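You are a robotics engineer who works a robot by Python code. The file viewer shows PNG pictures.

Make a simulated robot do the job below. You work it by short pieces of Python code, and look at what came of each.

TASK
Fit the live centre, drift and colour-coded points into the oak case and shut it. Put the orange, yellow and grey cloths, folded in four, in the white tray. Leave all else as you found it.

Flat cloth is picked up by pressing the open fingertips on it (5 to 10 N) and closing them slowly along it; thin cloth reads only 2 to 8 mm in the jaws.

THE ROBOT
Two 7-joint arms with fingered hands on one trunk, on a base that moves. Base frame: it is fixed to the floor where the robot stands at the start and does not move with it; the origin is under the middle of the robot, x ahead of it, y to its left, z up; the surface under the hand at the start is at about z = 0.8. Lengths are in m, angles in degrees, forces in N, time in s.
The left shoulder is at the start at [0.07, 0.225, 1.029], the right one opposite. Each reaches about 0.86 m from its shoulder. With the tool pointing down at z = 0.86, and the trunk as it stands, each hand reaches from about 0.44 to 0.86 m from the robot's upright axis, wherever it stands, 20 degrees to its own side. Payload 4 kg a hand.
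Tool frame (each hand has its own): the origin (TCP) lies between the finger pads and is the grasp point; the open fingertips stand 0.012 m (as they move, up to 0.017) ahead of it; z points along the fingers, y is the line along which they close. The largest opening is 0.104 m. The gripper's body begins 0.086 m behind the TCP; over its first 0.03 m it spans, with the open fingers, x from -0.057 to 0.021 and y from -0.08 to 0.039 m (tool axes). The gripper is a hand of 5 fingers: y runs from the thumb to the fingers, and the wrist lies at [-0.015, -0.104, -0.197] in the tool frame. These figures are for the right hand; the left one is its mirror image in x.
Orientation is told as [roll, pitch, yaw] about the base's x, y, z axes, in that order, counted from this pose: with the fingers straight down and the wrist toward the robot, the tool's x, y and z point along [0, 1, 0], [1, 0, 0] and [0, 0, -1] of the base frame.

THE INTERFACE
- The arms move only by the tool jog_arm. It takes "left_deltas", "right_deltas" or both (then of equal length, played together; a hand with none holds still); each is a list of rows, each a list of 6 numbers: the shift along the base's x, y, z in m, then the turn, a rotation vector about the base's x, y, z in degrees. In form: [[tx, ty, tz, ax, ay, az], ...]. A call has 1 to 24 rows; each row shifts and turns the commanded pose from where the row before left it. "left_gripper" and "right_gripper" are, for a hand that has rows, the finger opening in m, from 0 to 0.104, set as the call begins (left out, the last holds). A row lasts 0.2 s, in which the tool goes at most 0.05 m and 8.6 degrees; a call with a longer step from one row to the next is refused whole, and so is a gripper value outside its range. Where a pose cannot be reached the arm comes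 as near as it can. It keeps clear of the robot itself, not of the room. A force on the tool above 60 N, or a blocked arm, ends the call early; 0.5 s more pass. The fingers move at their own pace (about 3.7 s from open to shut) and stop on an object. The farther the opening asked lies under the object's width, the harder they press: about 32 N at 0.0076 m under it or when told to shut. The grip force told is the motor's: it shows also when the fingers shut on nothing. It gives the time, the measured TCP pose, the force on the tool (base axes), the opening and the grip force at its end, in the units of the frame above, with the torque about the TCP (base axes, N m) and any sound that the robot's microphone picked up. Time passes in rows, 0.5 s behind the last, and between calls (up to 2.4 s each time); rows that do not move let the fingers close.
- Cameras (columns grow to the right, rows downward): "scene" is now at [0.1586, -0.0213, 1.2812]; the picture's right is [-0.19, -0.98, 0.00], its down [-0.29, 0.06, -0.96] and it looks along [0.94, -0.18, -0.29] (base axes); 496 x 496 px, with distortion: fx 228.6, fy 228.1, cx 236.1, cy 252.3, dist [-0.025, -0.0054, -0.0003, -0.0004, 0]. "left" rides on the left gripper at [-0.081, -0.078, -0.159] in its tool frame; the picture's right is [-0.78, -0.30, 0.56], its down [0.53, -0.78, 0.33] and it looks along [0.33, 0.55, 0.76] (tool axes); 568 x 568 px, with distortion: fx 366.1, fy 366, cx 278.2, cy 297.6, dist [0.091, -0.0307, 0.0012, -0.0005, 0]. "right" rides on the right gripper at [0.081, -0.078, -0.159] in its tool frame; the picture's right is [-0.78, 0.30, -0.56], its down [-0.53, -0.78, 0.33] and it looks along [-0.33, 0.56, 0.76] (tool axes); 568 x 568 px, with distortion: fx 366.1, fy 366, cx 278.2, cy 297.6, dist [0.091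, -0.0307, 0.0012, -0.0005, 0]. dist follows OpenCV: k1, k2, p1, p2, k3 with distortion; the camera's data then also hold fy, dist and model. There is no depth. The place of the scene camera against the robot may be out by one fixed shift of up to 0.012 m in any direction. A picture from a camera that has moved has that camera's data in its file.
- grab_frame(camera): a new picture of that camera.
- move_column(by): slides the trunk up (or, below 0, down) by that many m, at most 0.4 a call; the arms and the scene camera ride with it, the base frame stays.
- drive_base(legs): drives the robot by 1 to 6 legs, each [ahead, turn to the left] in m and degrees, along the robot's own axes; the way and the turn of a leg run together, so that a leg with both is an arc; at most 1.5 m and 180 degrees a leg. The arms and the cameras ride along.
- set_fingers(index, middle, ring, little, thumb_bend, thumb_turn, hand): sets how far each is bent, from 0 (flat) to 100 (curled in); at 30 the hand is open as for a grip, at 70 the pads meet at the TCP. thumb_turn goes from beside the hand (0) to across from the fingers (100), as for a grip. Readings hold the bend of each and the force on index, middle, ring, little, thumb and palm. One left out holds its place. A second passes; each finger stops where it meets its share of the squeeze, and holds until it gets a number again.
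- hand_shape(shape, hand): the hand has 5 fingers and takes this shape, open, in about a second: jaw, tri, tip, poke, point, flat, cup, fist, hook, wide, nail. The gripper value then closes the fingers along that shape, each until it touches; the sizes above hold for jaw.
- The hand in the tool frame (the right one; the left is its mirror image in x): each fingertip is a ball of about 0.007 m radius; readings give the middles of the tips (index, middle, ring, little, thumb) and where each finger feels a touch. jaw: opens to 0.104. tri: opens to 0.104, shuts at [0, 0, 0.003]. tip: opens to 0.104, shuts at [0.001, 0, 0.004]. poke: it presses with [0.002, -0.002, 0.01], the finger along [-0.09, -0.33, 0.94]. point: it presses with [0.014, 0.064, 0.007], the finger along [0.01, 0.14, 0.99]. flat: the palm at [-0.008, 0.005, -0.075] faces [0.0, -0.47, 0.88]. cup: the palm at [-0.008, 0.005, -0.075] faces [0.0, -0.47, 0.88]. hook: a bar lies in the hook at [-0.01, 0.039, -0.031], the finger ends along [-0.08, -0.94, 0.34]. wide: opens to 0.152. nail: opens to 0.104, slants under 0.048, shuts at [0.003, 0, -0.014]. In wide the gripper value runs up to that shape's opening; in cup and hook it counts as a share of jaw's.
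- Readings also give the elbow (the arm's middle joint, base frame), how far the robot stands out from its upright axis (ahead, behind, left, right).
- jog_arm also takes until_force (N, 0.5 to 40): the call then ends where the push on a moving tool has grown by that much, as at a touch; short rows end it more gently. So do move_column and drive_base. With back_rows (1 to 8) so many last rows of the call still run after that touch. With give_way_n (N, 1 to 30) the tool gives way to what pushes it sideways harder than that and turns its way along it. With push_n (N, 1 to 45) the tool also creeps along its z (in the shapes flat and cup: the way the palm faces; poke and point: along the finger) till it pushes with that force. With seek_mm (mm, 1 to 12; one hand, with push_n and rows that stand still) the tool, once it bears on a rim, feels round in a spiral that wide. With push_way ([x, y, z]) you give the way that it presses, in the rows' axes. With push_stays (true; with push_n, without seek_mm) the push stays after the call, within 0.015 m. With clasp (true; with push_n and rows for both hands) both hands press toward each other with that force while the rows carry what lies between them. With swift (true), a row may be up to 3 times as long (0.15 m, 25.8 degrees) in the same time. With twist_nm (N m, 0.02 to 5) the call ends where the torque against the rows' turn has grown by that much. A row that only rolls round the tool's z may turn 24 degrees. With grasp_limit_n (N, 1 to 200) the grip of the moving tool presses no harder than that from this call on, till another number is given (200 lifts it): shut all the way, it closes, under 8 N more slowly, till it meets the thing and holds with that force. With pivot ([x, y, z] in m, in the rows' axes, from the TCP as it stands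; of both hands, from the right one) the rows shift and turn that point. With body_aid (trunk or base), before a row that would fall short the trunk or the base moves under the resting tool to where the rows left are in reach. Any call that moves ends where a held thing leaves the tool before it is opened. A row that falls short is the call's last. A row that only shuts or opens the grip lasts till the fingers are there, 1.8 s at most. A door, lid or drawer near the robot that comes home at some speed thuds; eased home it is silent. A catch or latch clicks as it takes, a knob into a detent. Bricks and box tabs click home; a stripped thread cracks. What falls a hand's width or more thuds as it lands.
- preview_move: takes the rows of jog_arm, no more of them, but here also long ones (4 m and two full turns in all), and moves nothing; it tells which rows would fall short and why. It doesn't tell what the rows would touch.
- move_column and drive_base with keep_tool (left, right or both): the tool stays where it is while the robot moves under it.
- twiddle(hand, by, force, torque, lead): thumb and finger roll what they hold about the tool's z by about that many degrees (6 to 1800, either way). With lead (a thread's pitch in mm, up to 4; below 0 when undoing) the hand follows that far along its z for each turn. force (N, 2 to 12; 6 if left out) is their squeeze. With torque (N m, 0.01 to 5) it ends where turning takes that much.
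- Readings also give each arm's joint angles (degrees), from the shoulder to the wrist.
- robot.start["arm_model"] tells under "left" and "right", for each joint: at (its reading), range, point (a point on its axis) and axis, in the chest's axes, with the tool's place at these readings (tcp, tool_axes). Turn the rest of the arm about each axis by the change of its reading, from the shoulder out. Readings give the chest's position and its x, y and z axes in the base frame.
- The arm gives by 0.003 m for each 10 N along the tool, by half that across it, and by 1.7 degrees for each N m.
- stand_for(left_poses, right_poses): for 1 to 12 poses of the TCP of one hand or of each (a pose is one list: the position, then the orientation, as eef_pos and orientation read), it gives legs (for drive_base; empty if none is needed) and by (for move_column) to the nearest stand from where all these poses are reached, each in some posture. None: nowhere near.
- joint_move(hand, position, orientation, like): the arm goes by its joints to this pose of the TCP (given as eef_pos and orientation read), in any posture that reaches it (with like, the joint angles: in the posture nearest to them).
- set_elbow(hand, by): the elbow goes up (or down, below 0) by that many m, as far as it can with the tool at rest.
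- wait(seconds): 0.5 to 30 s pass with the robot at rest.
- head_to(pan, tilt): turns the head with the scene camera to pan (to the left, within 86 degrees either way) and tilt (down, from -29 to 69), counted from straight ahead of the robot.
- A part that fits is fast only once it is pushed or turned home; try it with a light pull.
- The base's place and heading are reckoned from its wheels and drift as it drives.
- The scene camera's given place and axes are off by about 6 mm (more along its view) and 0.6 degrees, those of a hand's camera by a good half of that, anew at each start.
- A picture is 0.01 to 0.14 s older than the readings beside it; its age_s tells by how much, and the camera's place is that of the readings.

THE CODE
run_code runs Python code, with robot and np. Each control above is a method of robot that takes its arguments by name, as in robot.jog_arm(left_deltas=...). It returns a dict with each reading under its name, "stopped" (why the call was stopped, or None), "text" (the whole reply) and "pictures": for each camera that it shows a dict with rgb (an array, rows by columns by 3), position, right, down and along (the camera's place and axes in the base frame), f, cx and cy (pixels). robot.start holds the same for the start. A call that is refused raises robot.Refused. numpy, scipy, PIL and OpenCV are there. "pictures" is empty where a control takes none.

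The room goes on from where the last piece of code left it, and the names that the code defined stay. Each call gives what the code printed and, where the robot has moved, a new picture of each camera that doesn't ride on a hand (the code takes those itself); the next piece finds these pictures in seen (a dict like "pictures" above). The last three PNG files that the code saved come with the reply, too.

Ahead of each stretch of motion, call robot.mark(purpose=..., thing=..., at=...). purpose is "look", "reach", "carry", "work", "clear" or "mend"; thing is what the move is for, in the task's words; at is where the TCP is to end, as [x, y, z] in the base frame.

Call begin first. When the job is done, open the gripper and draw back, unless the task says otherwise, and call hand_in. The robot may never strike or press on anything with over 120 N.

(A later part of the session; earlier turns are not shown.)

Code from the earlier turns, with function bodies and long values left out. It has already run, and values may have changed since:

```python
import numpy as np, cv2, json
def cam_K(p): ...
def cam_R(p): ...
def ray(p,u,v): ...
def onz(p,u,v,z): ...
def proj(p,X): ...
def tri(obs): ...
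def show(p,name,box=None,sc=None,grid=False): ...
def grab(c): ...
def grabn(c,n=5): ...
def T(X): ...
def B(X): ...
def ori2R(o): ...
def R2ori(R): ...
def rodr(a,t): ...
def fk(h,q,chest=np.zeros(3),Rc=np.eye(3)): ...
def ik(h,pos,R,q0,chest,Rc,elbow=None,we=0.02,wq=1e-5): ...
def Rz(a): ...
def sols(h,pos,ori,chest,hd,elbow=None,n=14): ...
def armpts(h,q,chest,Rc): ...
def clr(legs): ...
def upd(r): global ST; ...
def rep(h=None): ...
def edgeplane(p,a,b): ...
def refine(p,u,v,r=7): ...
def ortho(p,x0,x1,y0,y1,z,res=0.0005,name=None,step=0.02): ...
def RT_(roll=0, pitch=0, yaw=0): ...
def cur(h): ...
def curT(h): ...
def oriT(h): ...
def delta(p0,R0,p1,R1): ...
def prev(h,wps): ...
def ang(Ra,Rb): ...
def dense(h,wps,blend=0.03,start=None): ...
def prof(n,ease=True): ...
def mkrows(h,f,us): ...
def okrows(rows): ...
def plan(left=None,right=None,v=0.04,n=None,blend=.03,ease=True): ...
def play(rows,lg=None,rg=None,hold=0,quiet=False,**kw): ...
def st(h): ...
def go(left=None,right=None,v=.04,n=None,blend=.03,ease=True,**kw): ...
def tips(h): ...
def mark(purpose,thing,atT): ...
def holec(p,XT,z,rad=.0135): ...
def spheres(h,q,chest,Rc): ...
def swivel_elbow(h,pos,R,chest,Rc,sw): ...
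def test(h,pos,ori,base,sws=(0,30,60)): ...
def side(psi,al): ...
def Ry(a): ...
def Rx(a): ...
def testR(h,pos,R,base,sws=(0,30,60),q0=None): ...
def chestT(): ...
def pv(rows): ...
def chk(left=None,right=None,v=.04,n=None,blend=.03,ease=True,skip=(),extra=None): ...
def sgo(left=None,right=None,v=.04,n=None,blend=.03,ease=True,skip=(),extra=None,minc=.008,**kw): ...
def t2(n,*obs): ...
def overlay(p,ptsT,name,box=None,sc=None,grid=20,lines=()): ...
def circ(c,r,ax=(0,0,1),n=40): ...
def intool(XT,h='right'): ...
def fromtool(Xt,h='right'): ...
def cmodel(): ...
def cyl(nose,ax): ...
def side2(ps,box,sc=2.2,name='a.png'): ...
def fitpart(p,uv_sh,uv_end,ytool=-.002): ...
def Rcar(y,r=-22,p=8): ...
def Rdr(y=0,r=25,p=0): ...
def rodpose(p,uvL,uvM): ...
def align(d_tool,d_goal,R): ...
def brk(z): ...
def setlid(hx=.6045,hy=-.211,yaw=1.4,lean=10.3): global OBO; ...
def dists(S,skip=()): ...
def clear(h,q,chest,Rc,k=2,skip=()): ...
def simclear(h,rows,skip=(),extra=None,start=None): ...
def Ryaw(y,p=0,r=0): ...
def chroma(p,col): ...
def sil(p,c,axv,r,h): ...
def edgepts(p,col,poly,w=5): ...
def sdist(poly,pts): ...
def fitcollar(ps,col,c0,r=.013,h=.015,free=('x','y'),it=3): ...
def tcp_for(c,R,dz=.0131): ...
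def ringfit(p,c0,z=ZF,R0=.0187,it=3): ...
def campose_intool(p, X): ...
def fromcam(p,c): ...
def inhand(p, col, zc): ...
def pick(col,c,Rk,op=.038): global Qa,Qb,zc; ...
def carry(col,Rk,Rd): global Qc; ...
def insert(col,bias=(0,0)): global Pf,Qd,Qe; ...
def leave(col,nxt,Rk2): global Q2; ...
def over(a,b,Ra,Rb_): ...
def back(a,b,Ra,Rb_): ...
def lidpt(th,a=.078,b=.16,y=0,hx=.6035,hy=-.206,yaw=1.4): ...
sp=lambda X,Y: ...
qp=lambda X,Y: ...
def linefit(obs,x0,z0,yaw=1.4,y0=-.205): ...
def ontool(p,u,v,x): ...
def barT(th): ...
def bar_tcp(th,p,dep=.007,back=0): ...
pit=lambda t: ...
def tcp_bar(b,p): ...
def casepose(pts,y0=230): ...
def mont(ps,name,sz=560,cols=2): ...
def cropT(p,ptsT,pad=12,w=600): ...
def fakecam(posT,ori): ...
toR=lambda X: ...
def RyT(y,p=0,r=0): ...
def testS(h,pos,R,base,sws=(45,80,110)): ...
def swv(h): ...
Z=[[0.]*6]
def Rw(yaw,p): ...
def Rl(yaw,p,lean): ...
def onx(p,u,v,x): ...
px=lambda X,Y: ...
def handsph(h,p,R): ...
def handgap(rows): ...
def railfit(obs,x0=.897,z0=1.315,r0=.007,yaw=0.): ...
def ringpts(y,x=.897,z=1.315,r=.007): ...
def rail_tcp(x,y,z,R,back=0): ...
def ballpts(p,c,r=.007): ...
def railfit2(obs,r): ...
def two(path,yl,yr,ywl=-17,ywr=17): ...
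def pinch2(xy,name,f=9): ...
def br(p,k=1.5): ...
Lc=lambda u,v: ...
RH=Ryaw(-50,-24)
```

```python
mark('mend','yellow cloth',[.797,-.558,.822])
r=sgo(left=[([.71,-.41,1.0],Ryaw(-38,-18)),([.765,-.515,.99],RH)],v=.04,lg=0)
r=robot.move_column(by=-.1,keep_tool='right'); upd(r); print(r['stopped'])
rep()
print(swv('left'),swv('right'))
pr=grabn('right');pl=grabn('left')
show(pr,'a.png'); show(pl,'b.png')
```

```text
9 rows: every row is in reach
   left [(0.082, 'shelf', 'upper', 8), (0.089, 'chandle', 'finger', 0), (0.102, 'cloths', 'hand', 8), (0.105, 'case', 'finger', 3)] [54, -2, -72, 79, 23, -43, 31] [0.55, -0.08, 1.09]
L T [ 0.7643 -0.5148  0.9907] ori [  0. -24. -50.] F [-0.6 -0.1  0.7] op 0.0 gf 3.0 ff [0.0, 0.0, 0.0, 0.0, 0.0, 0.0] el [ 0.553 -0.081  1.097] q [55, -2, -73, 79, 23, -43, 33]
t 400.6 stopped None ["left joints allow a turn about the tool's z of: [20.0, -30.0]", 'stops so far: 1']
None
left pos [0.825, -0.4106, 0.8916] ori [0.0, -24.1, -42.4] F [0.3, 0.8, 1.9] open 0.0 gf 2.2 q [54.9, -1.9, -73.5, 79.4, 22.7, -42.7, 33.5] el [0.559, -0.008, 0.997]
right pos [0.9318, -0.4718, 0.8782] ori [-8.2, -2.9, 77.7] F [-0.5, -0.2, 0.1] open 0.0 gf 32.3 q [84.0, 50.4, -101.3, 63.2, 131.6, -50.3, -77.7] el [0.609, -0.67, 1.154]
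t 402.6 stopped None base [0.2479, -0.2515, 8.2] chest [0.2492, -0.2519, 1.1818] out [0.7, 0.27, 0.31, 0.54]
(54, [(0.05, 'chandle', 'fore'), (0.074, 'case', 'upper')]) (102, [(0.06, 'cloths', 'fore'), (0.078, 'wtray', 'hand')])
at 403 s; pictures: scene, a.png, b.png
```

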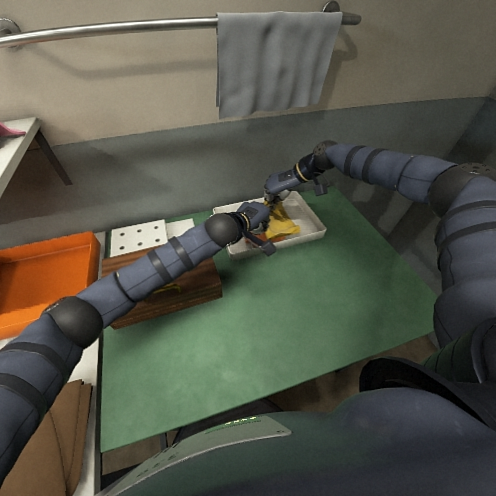

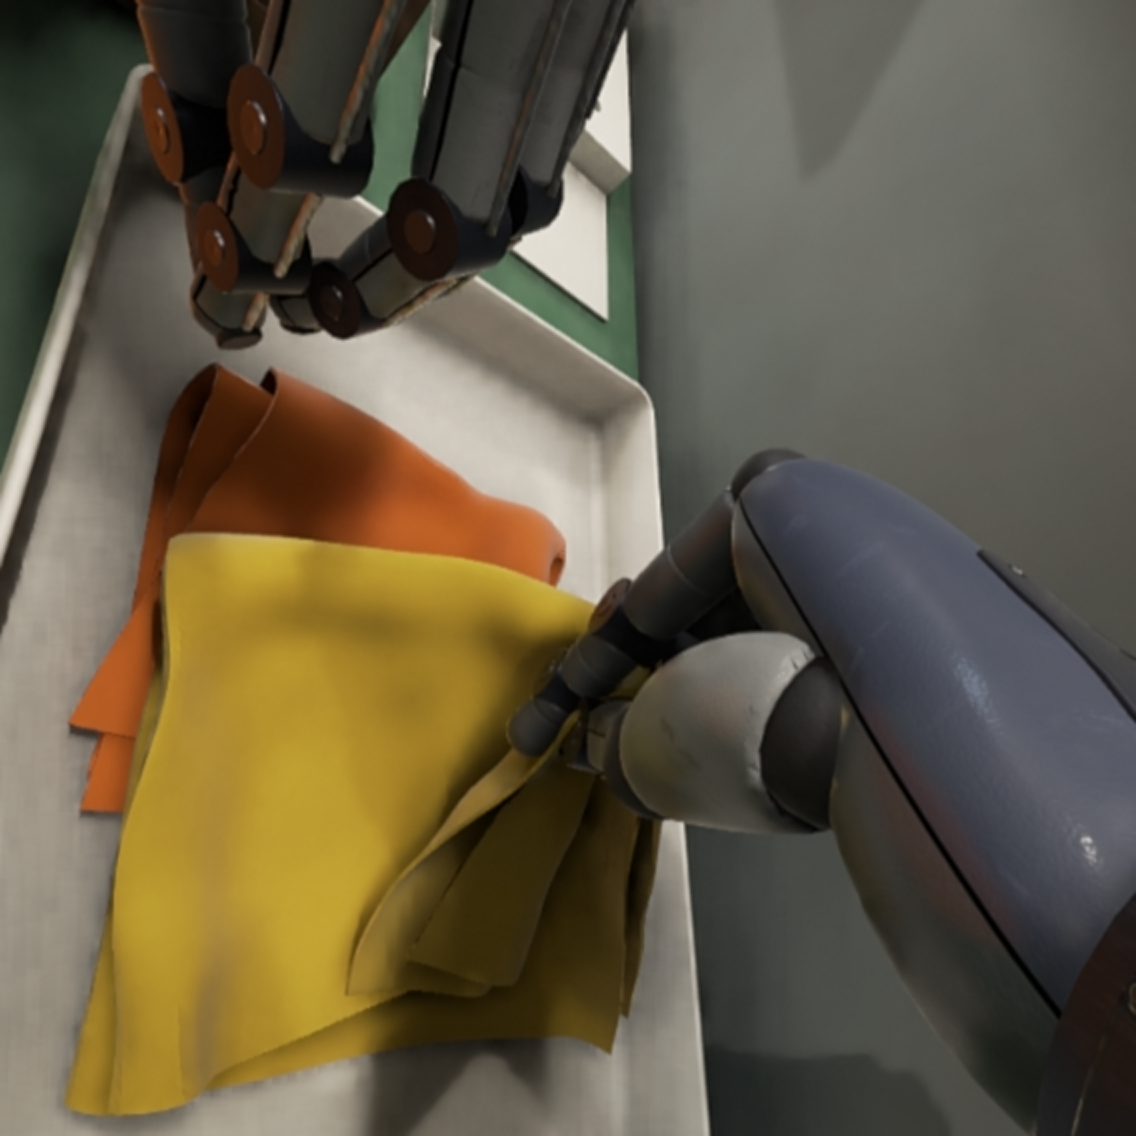

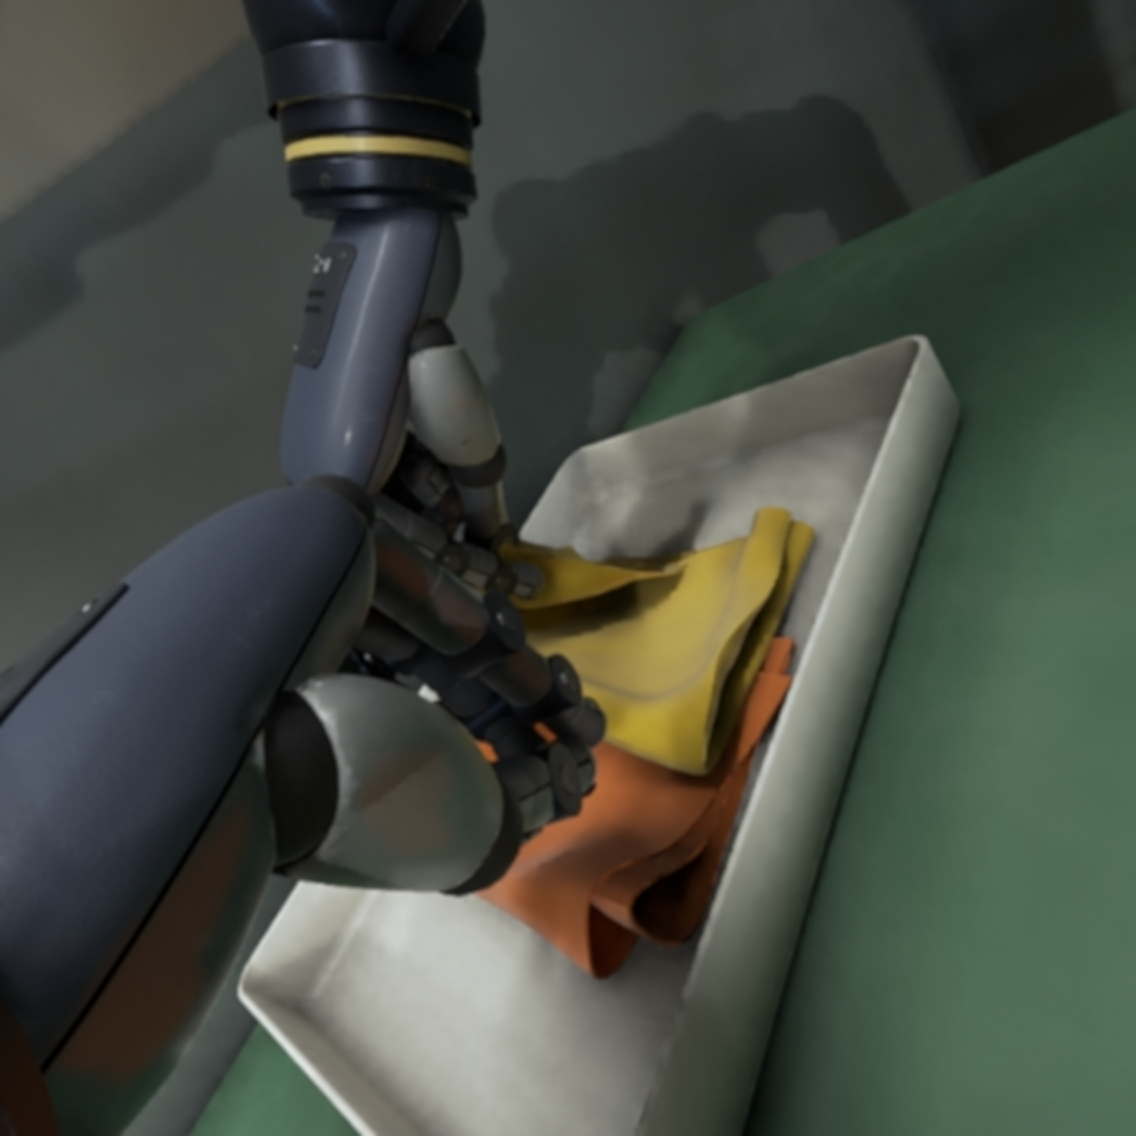

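```python
for R in (Ryaw(-50,-22),Ryaw(-52,-18)):
    path=[([.792,-.552,.865],R),([.801,-.563,.835],R),([.801,-.563,.819],R)]
    rows,ok,mc=chk(left=path,v=.02); print('gap',handgap(rows))
    rows,ok,mc=chk(left=path,v=.02,skip=('wtray','table'))
```

```text
7 rows: every row is in reach
   left [(-0.011, 'wtray', 'finger', 5), (0.005, 'table', 'finger', 6), (0.031, 'chandle', 'fore', 6), (0.049, 'case', 'fore', 6)] [56, -16, -77, 48, 29, -27, 26] [0.54, -0.16, 1.01]
gap (0.031, 5)
7 rows: every row is in reach
   left [(0.031, 'chandle', 'fore', 6), (0.049, 'case', 'fore', 6), (0.106, 'bin', 'upper', 0), (0.135, 'shelf', 'upper', 0)] [56, -16, -77, 48, 29, -27, 26] [0.54, -0.16, 1.01]
7 rows: every row is in reach
   left [(-0.011, 'wtray', 'finger', 6), (0.005, 'table', 'finger', 6), (0.045, 'chandle', 'fore', 6), (0.061, 'case', 'fore', 6)] [58, -18, -78, 44, 40, -29, 16] [0.55, -0.17, 1.02]
gap (0.026, 4)
7 rows: every row is in reach
   left [(0.045, 'chandle', 'fore', 6), (0.061, 'case', 'fore', 6), (0.107, 'bin', 'upper', 0), (0.129, 'shelf', 'upper', 1)] [58, -18, -78, 44, 40, -29, 16] [0.55, -0.17, 1.02]
at 403 s; pictures: scene
```

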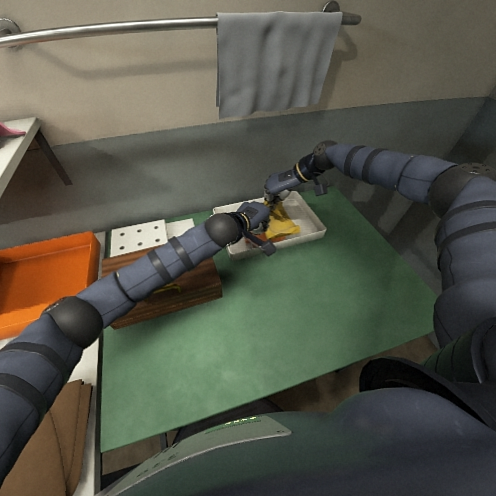

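```python
R=Ryaw(-51,-20)
r=sgo(left=[([.792,-.552,.865],R),([.801,-.563,.842],R),([.801,-.563,.826],R)],v=.02,skip=('wtray','table'))
r=play({'left':Z*6},push_n=4,push_way=[0,0,-1],push_stays=True)
print(tips('left'))
pr=grabn('right');pl=grabn('left')
show(pr,'a.png'); show(pl,'b.png')
```

```text
6 rows: every row is in reach
   left [(0.042, 'chandle', 'fore', 5), (0.061, 'case', 'fore', 5), (0.107, 'bin', 'upper', 0), (0.132, 'shelf', 'upper', 1)] [58, -16, -77, 48, 35, -29, 22] [0.55, -0.16, 1.02]
L T [ 0.802  -0.5624  0.8254] ori [  0.  -20.1 -50.6] F [-0.4 -0.1  1.9] op 0.0 gf 32.0 ff [0.1, 0.0, 0.0, 0.0, 0.0, 0.0] el [ 0.56  -0.159  1.041] q [63, -16, -88, 48, 37, -26, 32]
t 404.3 stopped None ["left joints allow a turn about the tool's z of: [0.0, -10.0]", 'stops so far: 1']
L T [ 0.8018 -0.5631  0.8227] ori [ -0.  -20.2 -50.7] F [-0.1  1.1  3.5] op 0.0 gf 32.4 ff [0.1, 0.0, 0.0, 0.1, 0.0, 0.0] el [ 0.559 -0.16   1.039] q [63, -16, -88, 47, 37, -25, 32]
t 405.8 stopped None ["left joints allow a turn about the tool's z of: [0.0, -10.0]", 'stops so far: 1']
[[ 0.7969 -0.5676  0.8204]
 [ 0.8113 -0.5638  0.8202]
 [ 0.8241 -0.5448  0.8224]
 [ 0.8336 -0.5343  0.8339]
 [ 0.8036 -0.563   0.8226]]
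at 406 s; pictures: scene, a.png, b.png
```

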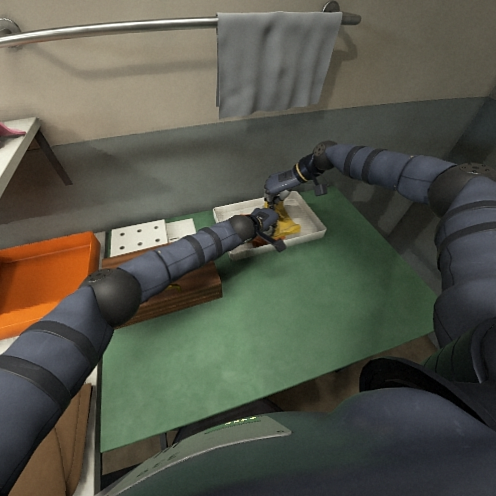

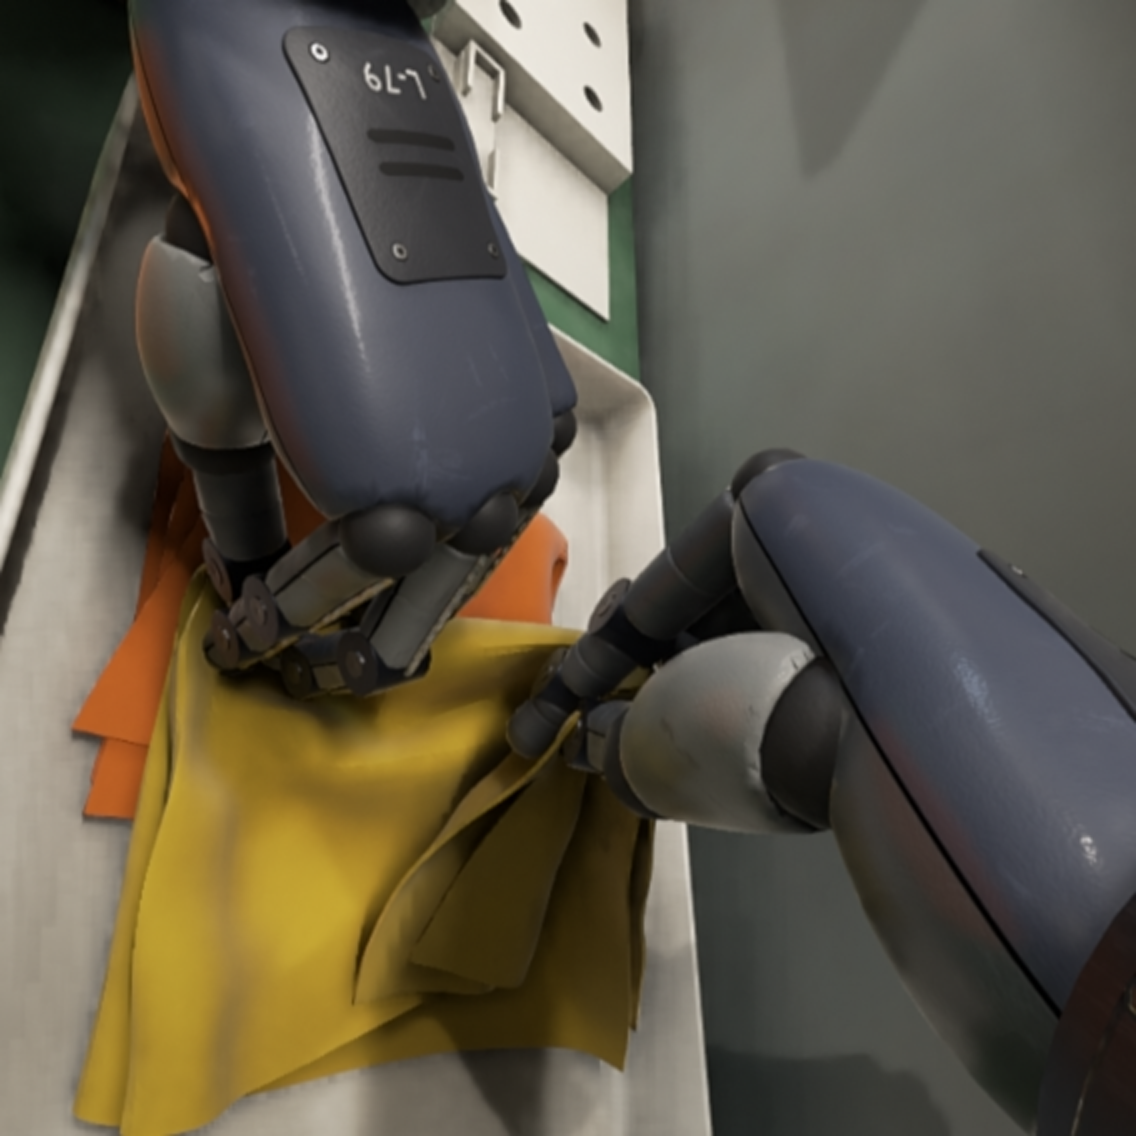

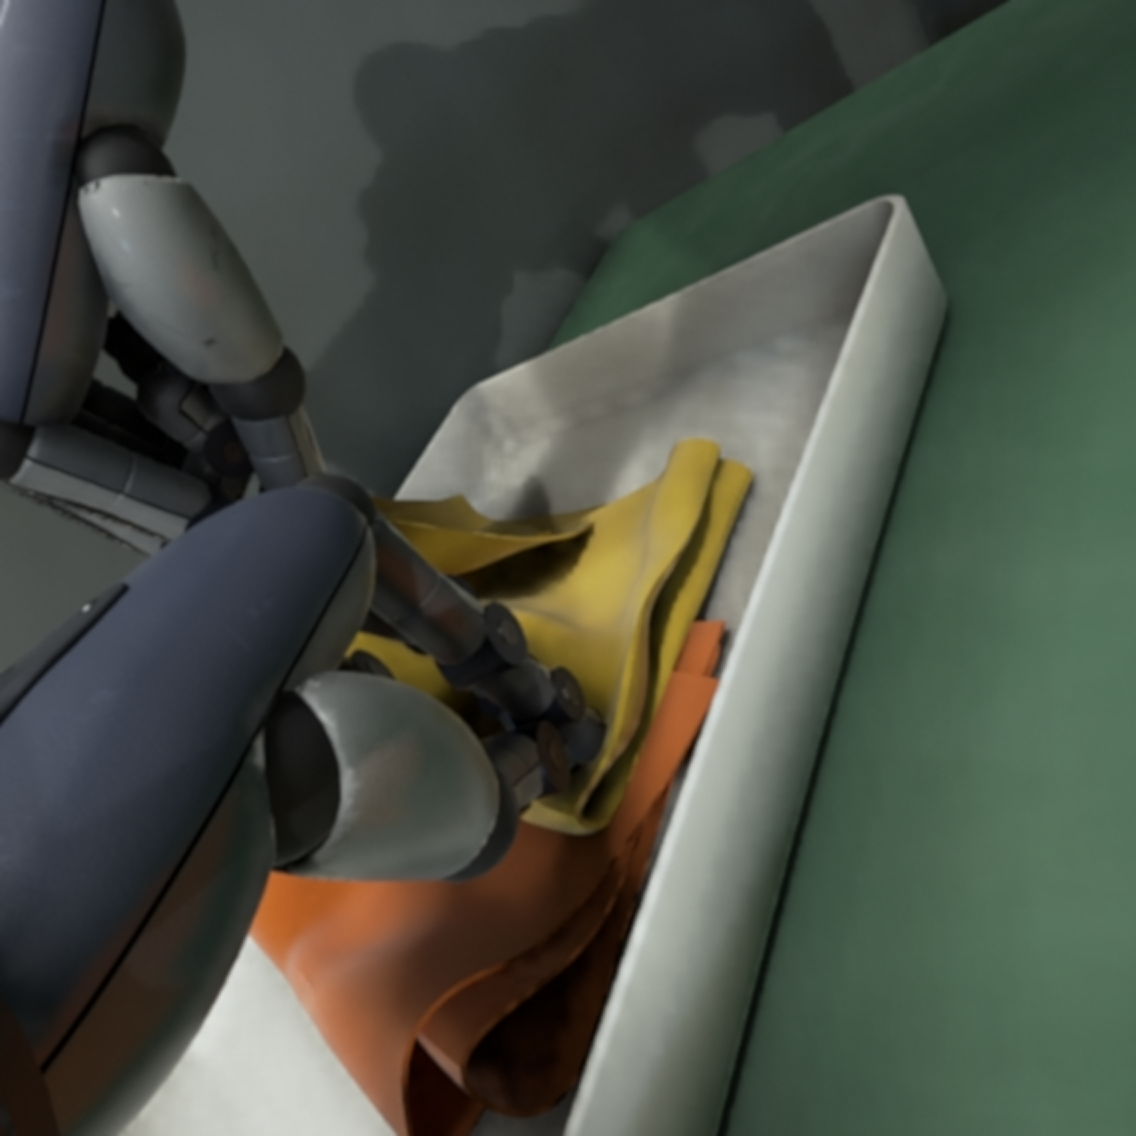

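```python
print(np.round(Rl(90,30,0),2))
for R in (Rl(75,15,5),Rl(70,15,9),Rl(70,0,9),Rl(80,20,8)):
    path=[([.89,-.578,.872],Rl(72,8,8)),([.906,-.566,.856],R)]
    rows,ok,mc=chk(right=path,v=.012,skip=('wtray',)); print('gap',handgap(rows))
```

```text
[[-0.99 -0.11  0.07]
 [-0.13  0.86 -0.5 ]
 [ 0.   -0.5  -0.87]]
10 rows: every row is in reach
   right [(0.029, 'cloths', 'fore', 8), (0.042, 'wall', 'hand', 9), (0.045, 'table', 'finger', 9), (0.1, 'post', 'upper', 0)] [85, 28, -108, 36, 126, -63, -76] [0.59, -0.64, 1.15]
gap (0.033, 0)
10 rows: every row is in reach
   right [(0.036, 'cloths', 'fore', 6), (0.045, 'table', 'finger', 9), (0.047, 'wall', 'hand', 9), (0.1, 'post', 'upper', 0)] [87, 34, -109, 47, 123, -53, -68] [0.58, -0.67, 1.16]
gap (0.033, 0)
10 rows: every row is in reach
   right [(0.042, 'cloths', 'fore', 4), (0.044, 'table', 'finger', 9), (0.055, 'wall', 'hand', 9), (0.1, 'post', 'upper', 0)] [80, 39, -99, 46, 134, -53, -83] [0.56, -0.69, 1.13]
gap (0.033, 0)
13 rows: every row is in reach
   right [(0.026, 'cloths', 'fore', 11), (0.045, 'table', 'finger', 12), (0.047, 'wall', 'hand', 12), (0.1, 'post', 'upper', 0)] [87, 29, -110, 41, 121, -60, -76] [0.59, -0.64, 1.16]
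gap (0.033, 0)
at 409 s; pictures: scene
```

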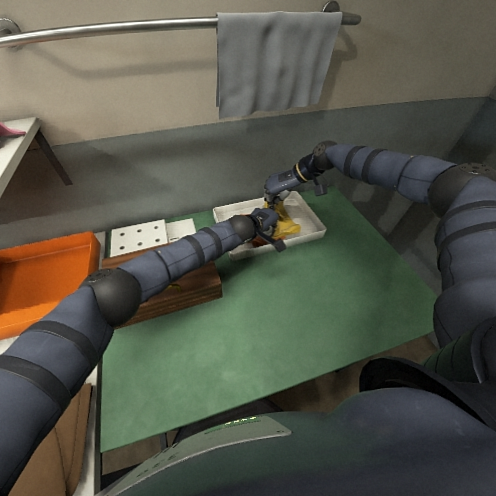

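```python
r=play({'left':Z*5},push_n=7,push_way=[0,0,-1],push_stays=True)
mark('mend','yellow cloth',[.904,-.566,.858])
r=sgo(right=[([.888,-.578,.872],Rl(72,8,8)),([.904,-.566,.858],Rl(72,15,8))],v=.012,skip=('wtray',))
rep(); print(tips('right'))
pr=grabn('right');pl=grabn('left');ps=grabn('scene')
show(pr,'a.png'); show(pl,'b.png'); show(ps,'c.png',box=(220,150,330,260))
```

```text
L T [ 0.8011 -0.5634  0.8207] ori [  0.  -20.4 -50.7] F [0.5 1.3 6.2] op 0.0 gf 31.6 ff [0.1, 0.0, 0.0, 0.0, 0.0, 0.1] el [ 0.558 -0.161  1.038] q [62, -16, -88, 46, 37, -25, 32]
t 412.1 stopped None ["left joints allow a turn about the tool's z of: [0.0, -10.0]", 'stops so far: 1']
10 rows: every row is in reach
   right [(0.033, 'cloths', 'fore', 9), (0.048, 'table', 'finger', 9), (0.048, 'wall', 'hand', 9), (0.1, 'post', 'upper', 0)] [87, 33, -109, 45, 124, -56, -70] [0.58, -0.66, 1.16]
R T [ 0.903  -0.5658  0.8565] ori [-7.8 12.2 70.5] F [-5.7  0.4 -2.8] op 0.0 gf 32.4 ff [0.1, 0.2, 0.0, 0.1, 0.0, 0.0] el [ 0.576 -0.665  1.155] q [86, 33, -107, 46, 122, -56, -70]
t 414.8 stopped None ["right joints allow a turn about the tool's z of: [30.0, -20.0]", 'stops so far: 1']
left pos [0.8689, -0.4529, 0.8206] ori [0.1, -20.4, -43.2] F [2.4, 1.2, 6.8] open 0.0 gf 32.6 q [62.4, -16.0, -88.3, 46.6, 36.7, -24.5, 32.3] el [0.575, -0.087, 1.038]
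right pos [0.9691, -0.4431, 0.8565] ori [-7.8, 12.2, 78.0] F [-5.7, -0.3, -2.8] open 0.0 gf 32.4 q [85.8, 33.1, -107.2, 45.9, 122.3, -56.3, -70.2] el [0.658, -0.584, 1.155]
t 414.8 stopped None base [0.2479, -0.2515, 8.2] chest [0.2486, -0.2518, 1.1816] out [0.75, 0.27, 0.31, 0.46]
[[ 0.8982 -0.568   0.8556]
 [ 0.9082 -0.5551  0.9153]
 [ 0.9214 -0.5611  0.9244]
 [ 0.933  -0.5648  0.9303]
 [ 0.9141 -0.5644  0.857 ]]
at 415 s; pictures: scene, a.png, b.png, c.png
```

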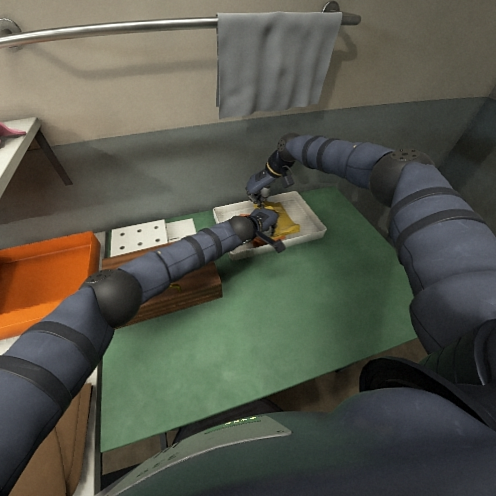

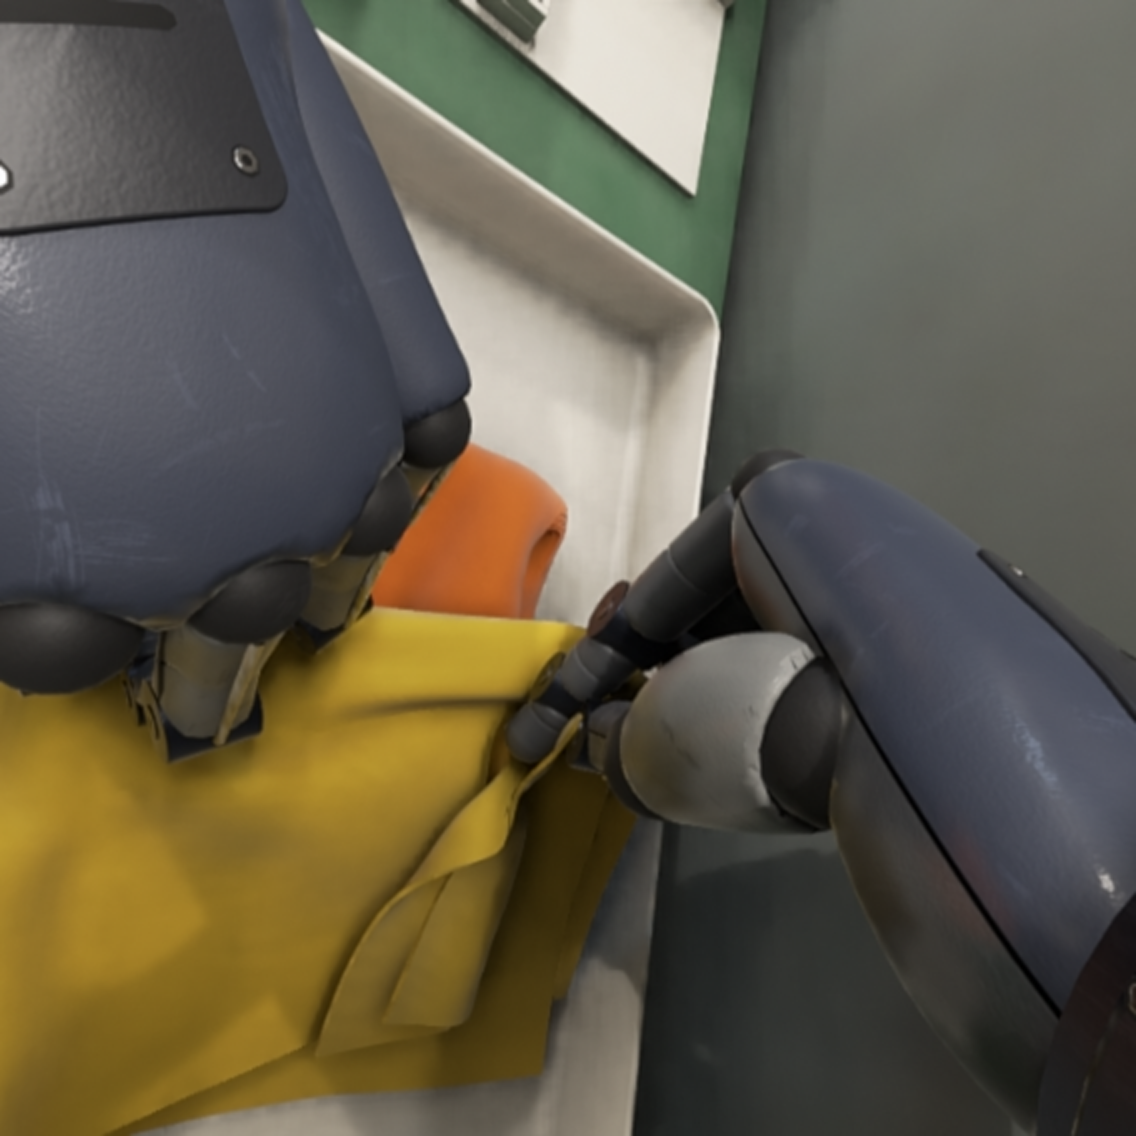

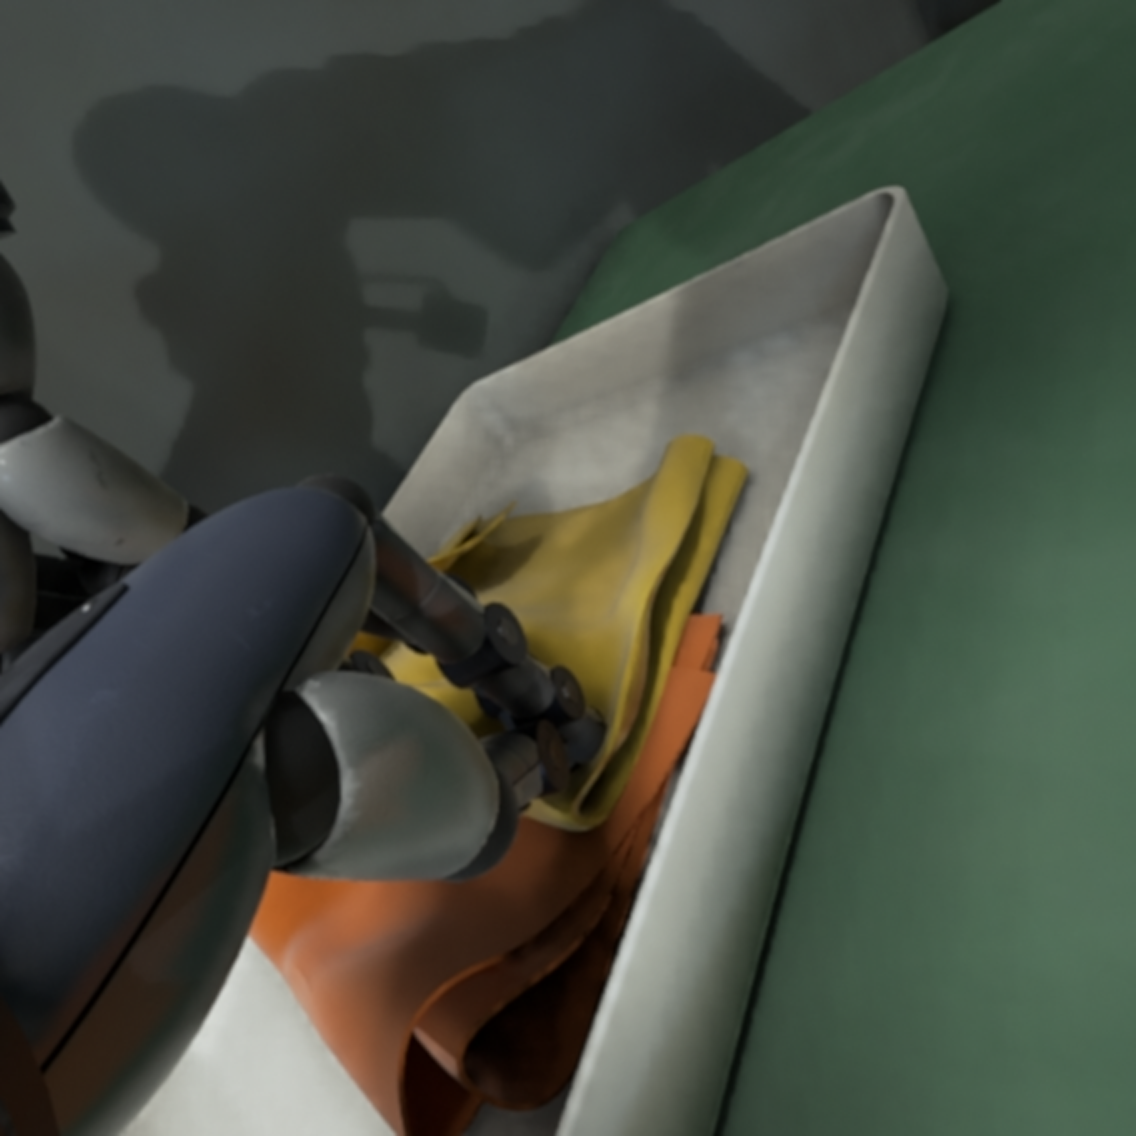

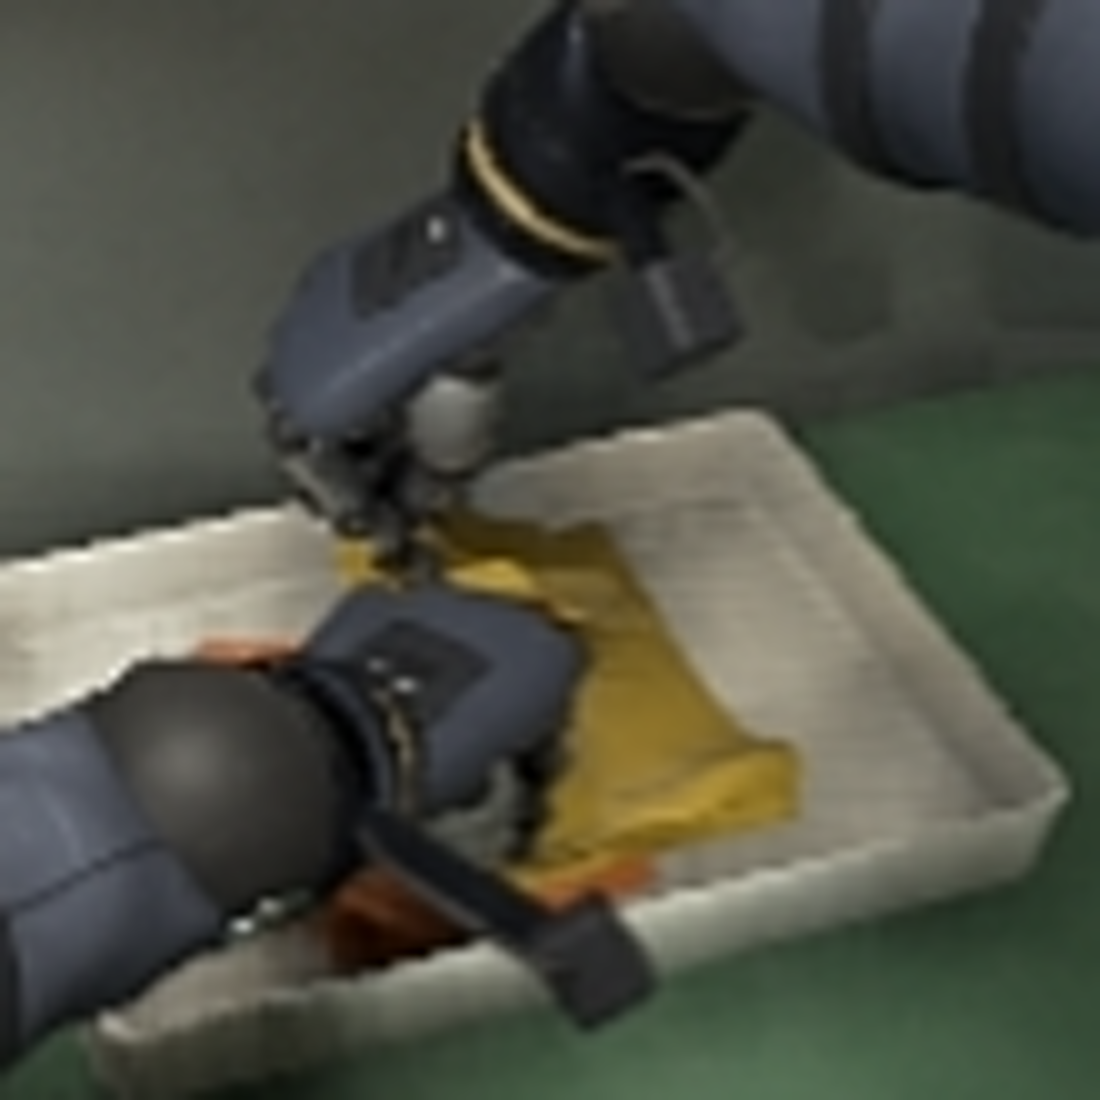

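```python
mark('mend','yellow cloth',[.885,-.60,.915])
r=play({'right':Z*3},rg=.025)
r=sgo(right=[([.906,-.568,.885],Rl(72,11,9)),([.895,-.59,.92],Rl(72,0,10))],v=.02,skip=('wtray',))
pr=grabn('right');pl=grabn('left');ps=grabn('scene')
show(pr,'a.png'); show(pl,'b.png'); show(ps,'c.png',box=(220,150,330,260))
```

```text
R T [ 0.904  -0.5654  0.8578] ori [-7.9 12.  70.3] F [-1.5  1.2 -0.6] op 0.0227 gf 0.0 ff [0.0, 0.0, 0.0, 0.0, 0.1, 0.1] el [ 0.576 -0.665  1.155] q [86, 33, -107, 46, 122, -56, -70]
t 417.1 stopped None ["right joints allow a turn about the tool's z of: [30.0, -20.0]", 'stops so far: 1']
6 rows: every row is in reach
   right [(0.008, 'cloths', 'fore', 3), (0.048, 'wall', 'hand', 0), (0.051, 'table', 'finger', 0), (0.103, 'post', 'upper', 5)] [86, 45, -98, 53, 132, -58, -81] [0.54, -0.72, 1.16]
R T [ 0.8945 -0.59    0.9206] ori [-9.7 -2.9 72.2] F [-1.3  0.6  0.9] op 0.0252 gf 0.2 ff [0.1, 0.1, 0.0, 0.1, 0.0, 0.0] el [ 0.537 -0.722  1.164] q [87, 45, -98, 54, 132, -58, -80]
t 418.8 stopped None ["right joints allow a turn about the tool's z of: [40.0, -30.0]", 'stops so far: 1']
at 419 s; pictures: scene, a.png, b.png, c.png
```

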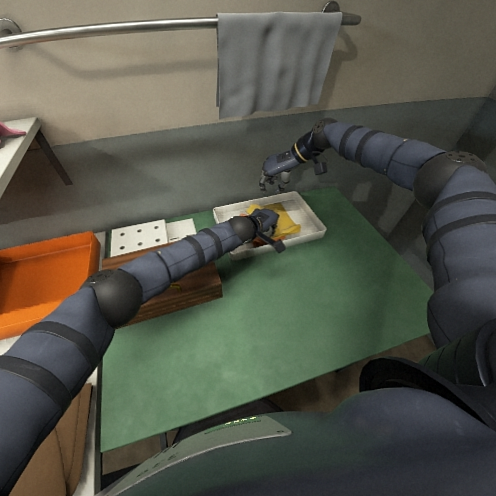

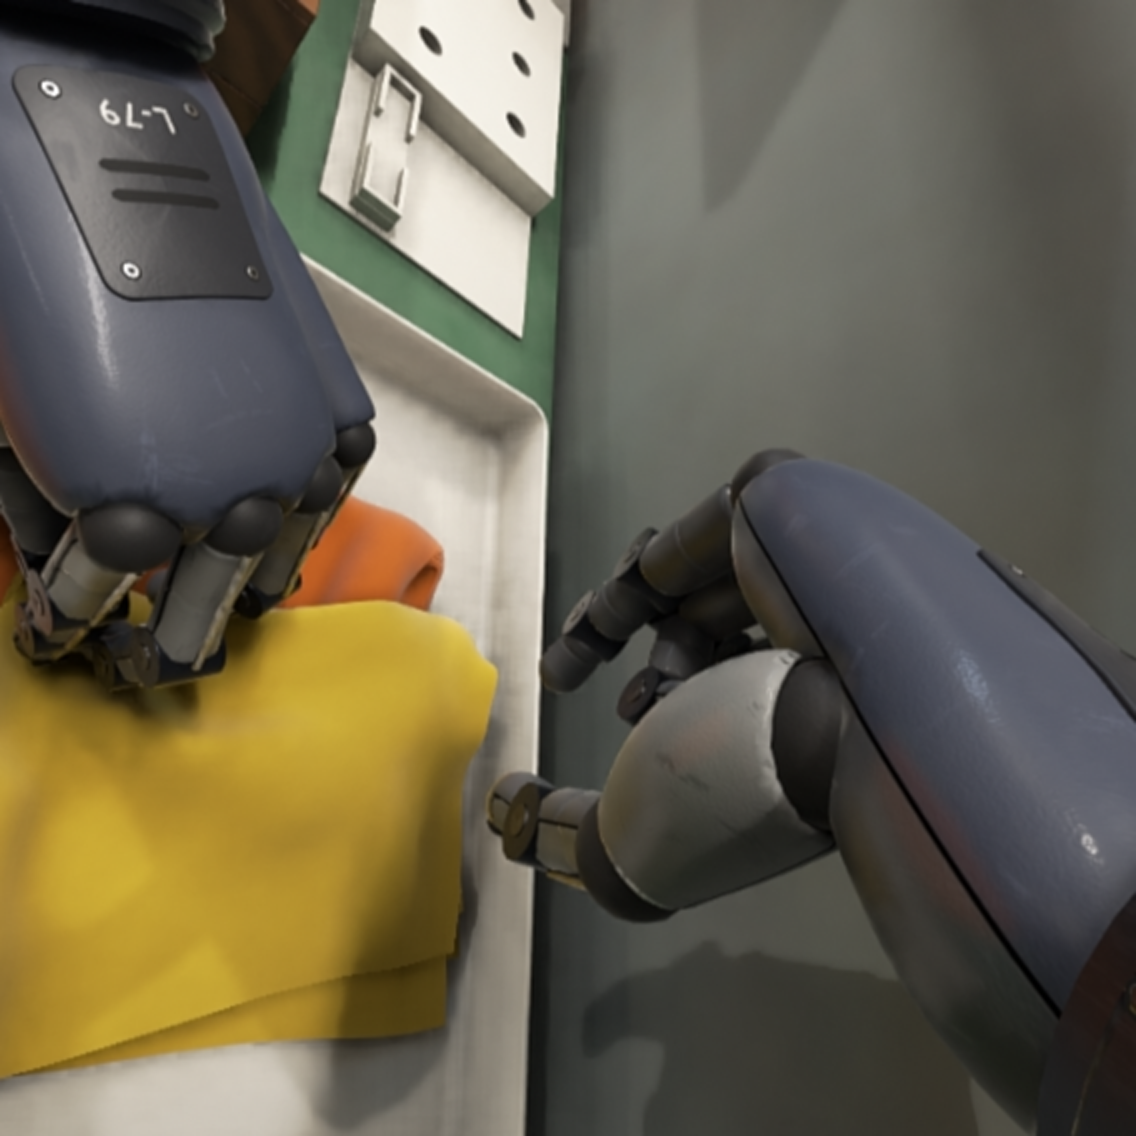

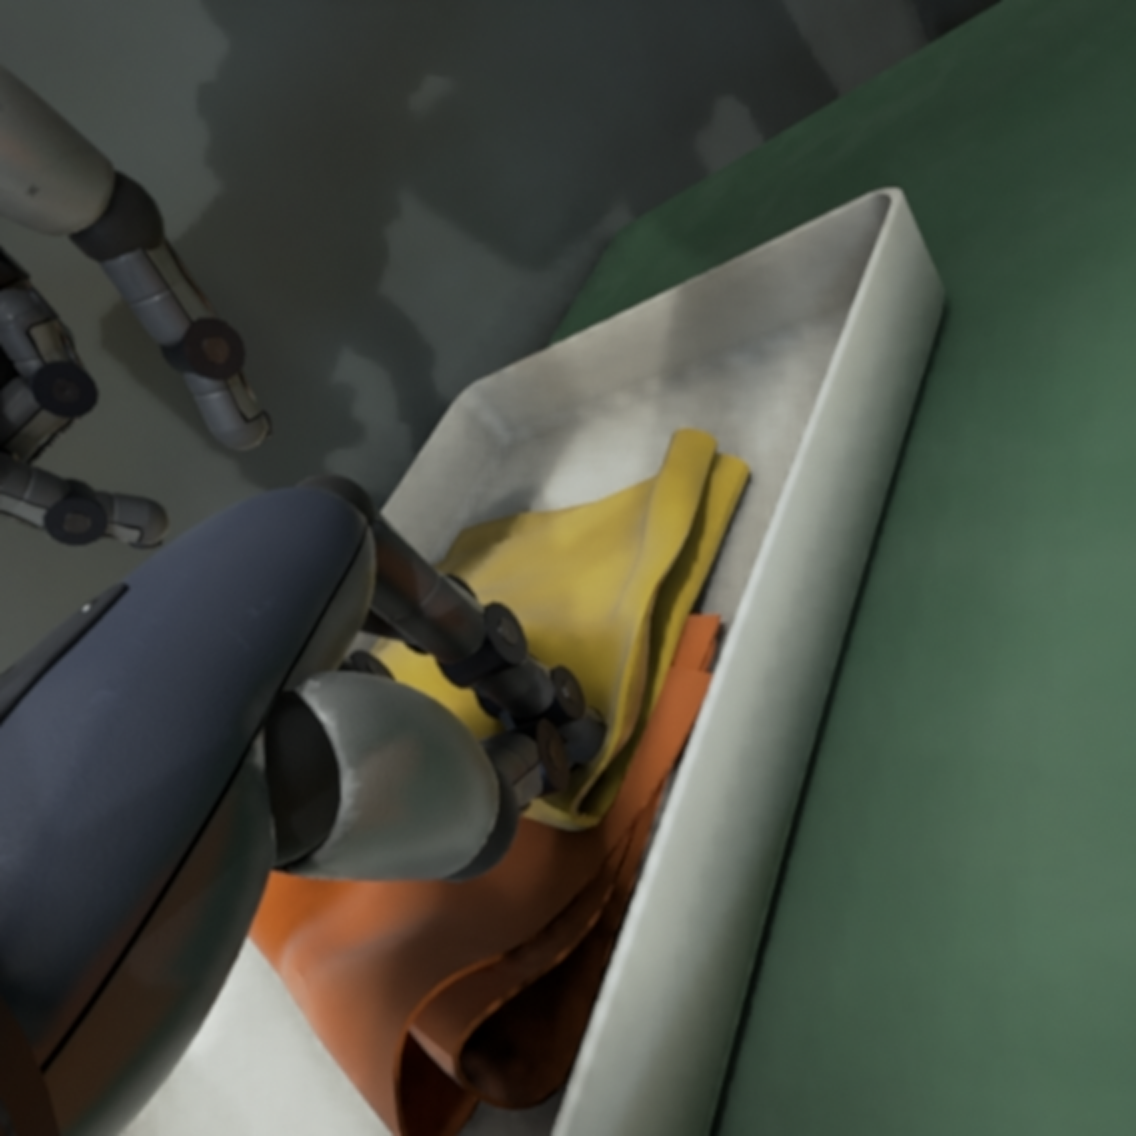

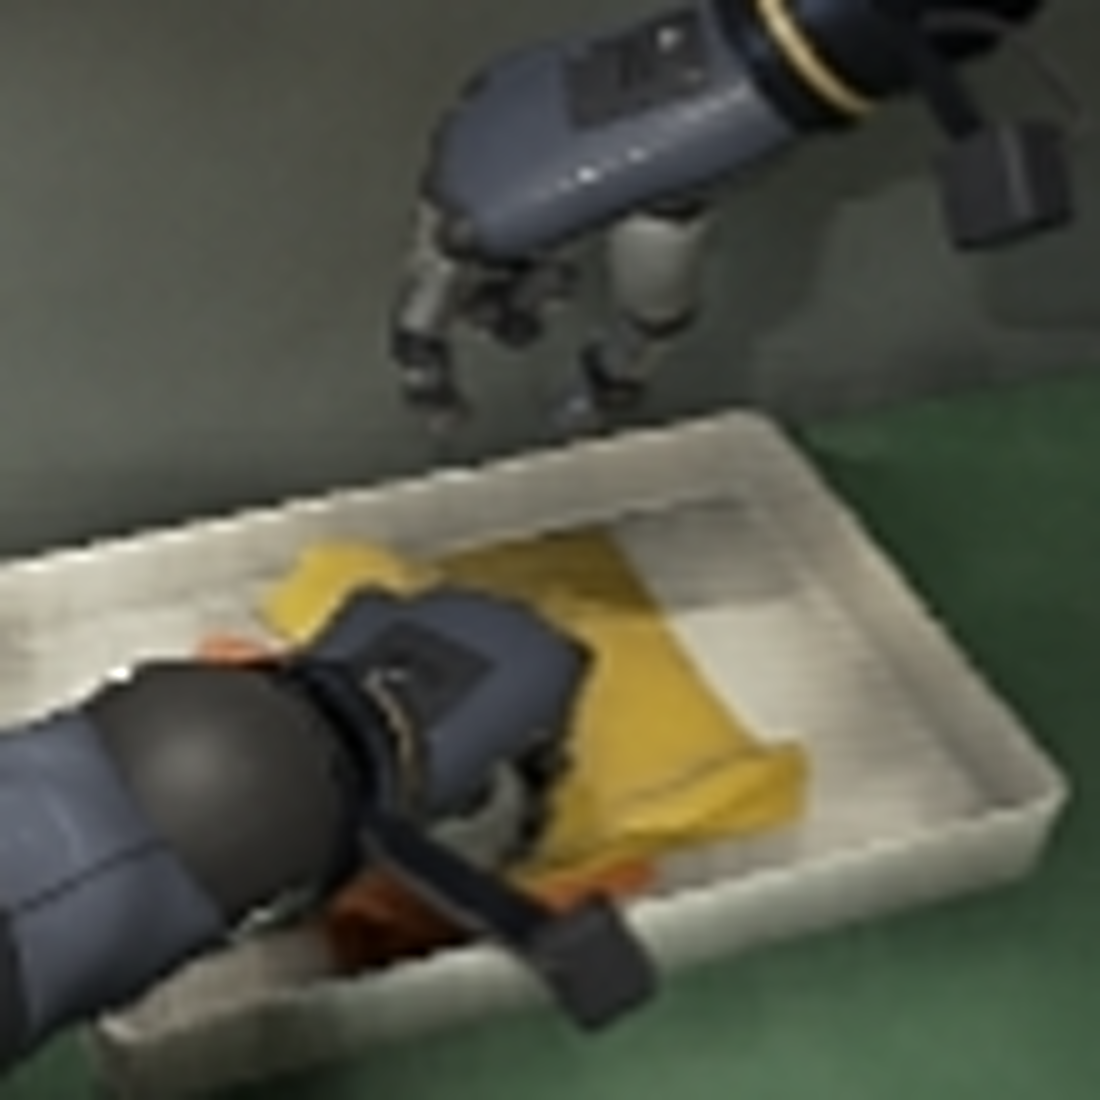

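```python
pL=[([.80,-.562,.85],Ryaw(-51,-20)),([.775,-.52,.94],Ryaw(-42,-20)),([.735,-.43,1.10],Rw(-17,-15))]
pR=[([.83,-.63,.95],Rl(60,0,12)),([.76,-.665,1.02],Rl(35,0,14)),([.735,-.675,1.10],Rw(17,-15))]
rows,ok,mc=chk(left=pL,right=pR,v=.035,skip=('wtray','table')); print(handgap(rows))
```

```text
12 rows: every row is in reach
   left [(0.028, 'shelf', 'upper', 9), (0.058, 'chandle', 'fore', 0), (0.073, 'case', 'fore', 0), (0.09, 'cloths', 'finger', 9)] [84, -5, -69, 95, 34, -99, 64] [0.61, -0.1, 1.15]
   right [(0.018, 'cloths', 'fore', 0), (0.032, 'post', 'upper', 11), (0.081, 'wall', 'hand', 0), (0.089, 'fence', 'upper', 11)] [112, 90, -96, 114, 84, -54, 10] [0.31, -0.84, 1.19]
(0.05, 1)
at 421 s; pictures: scene
```

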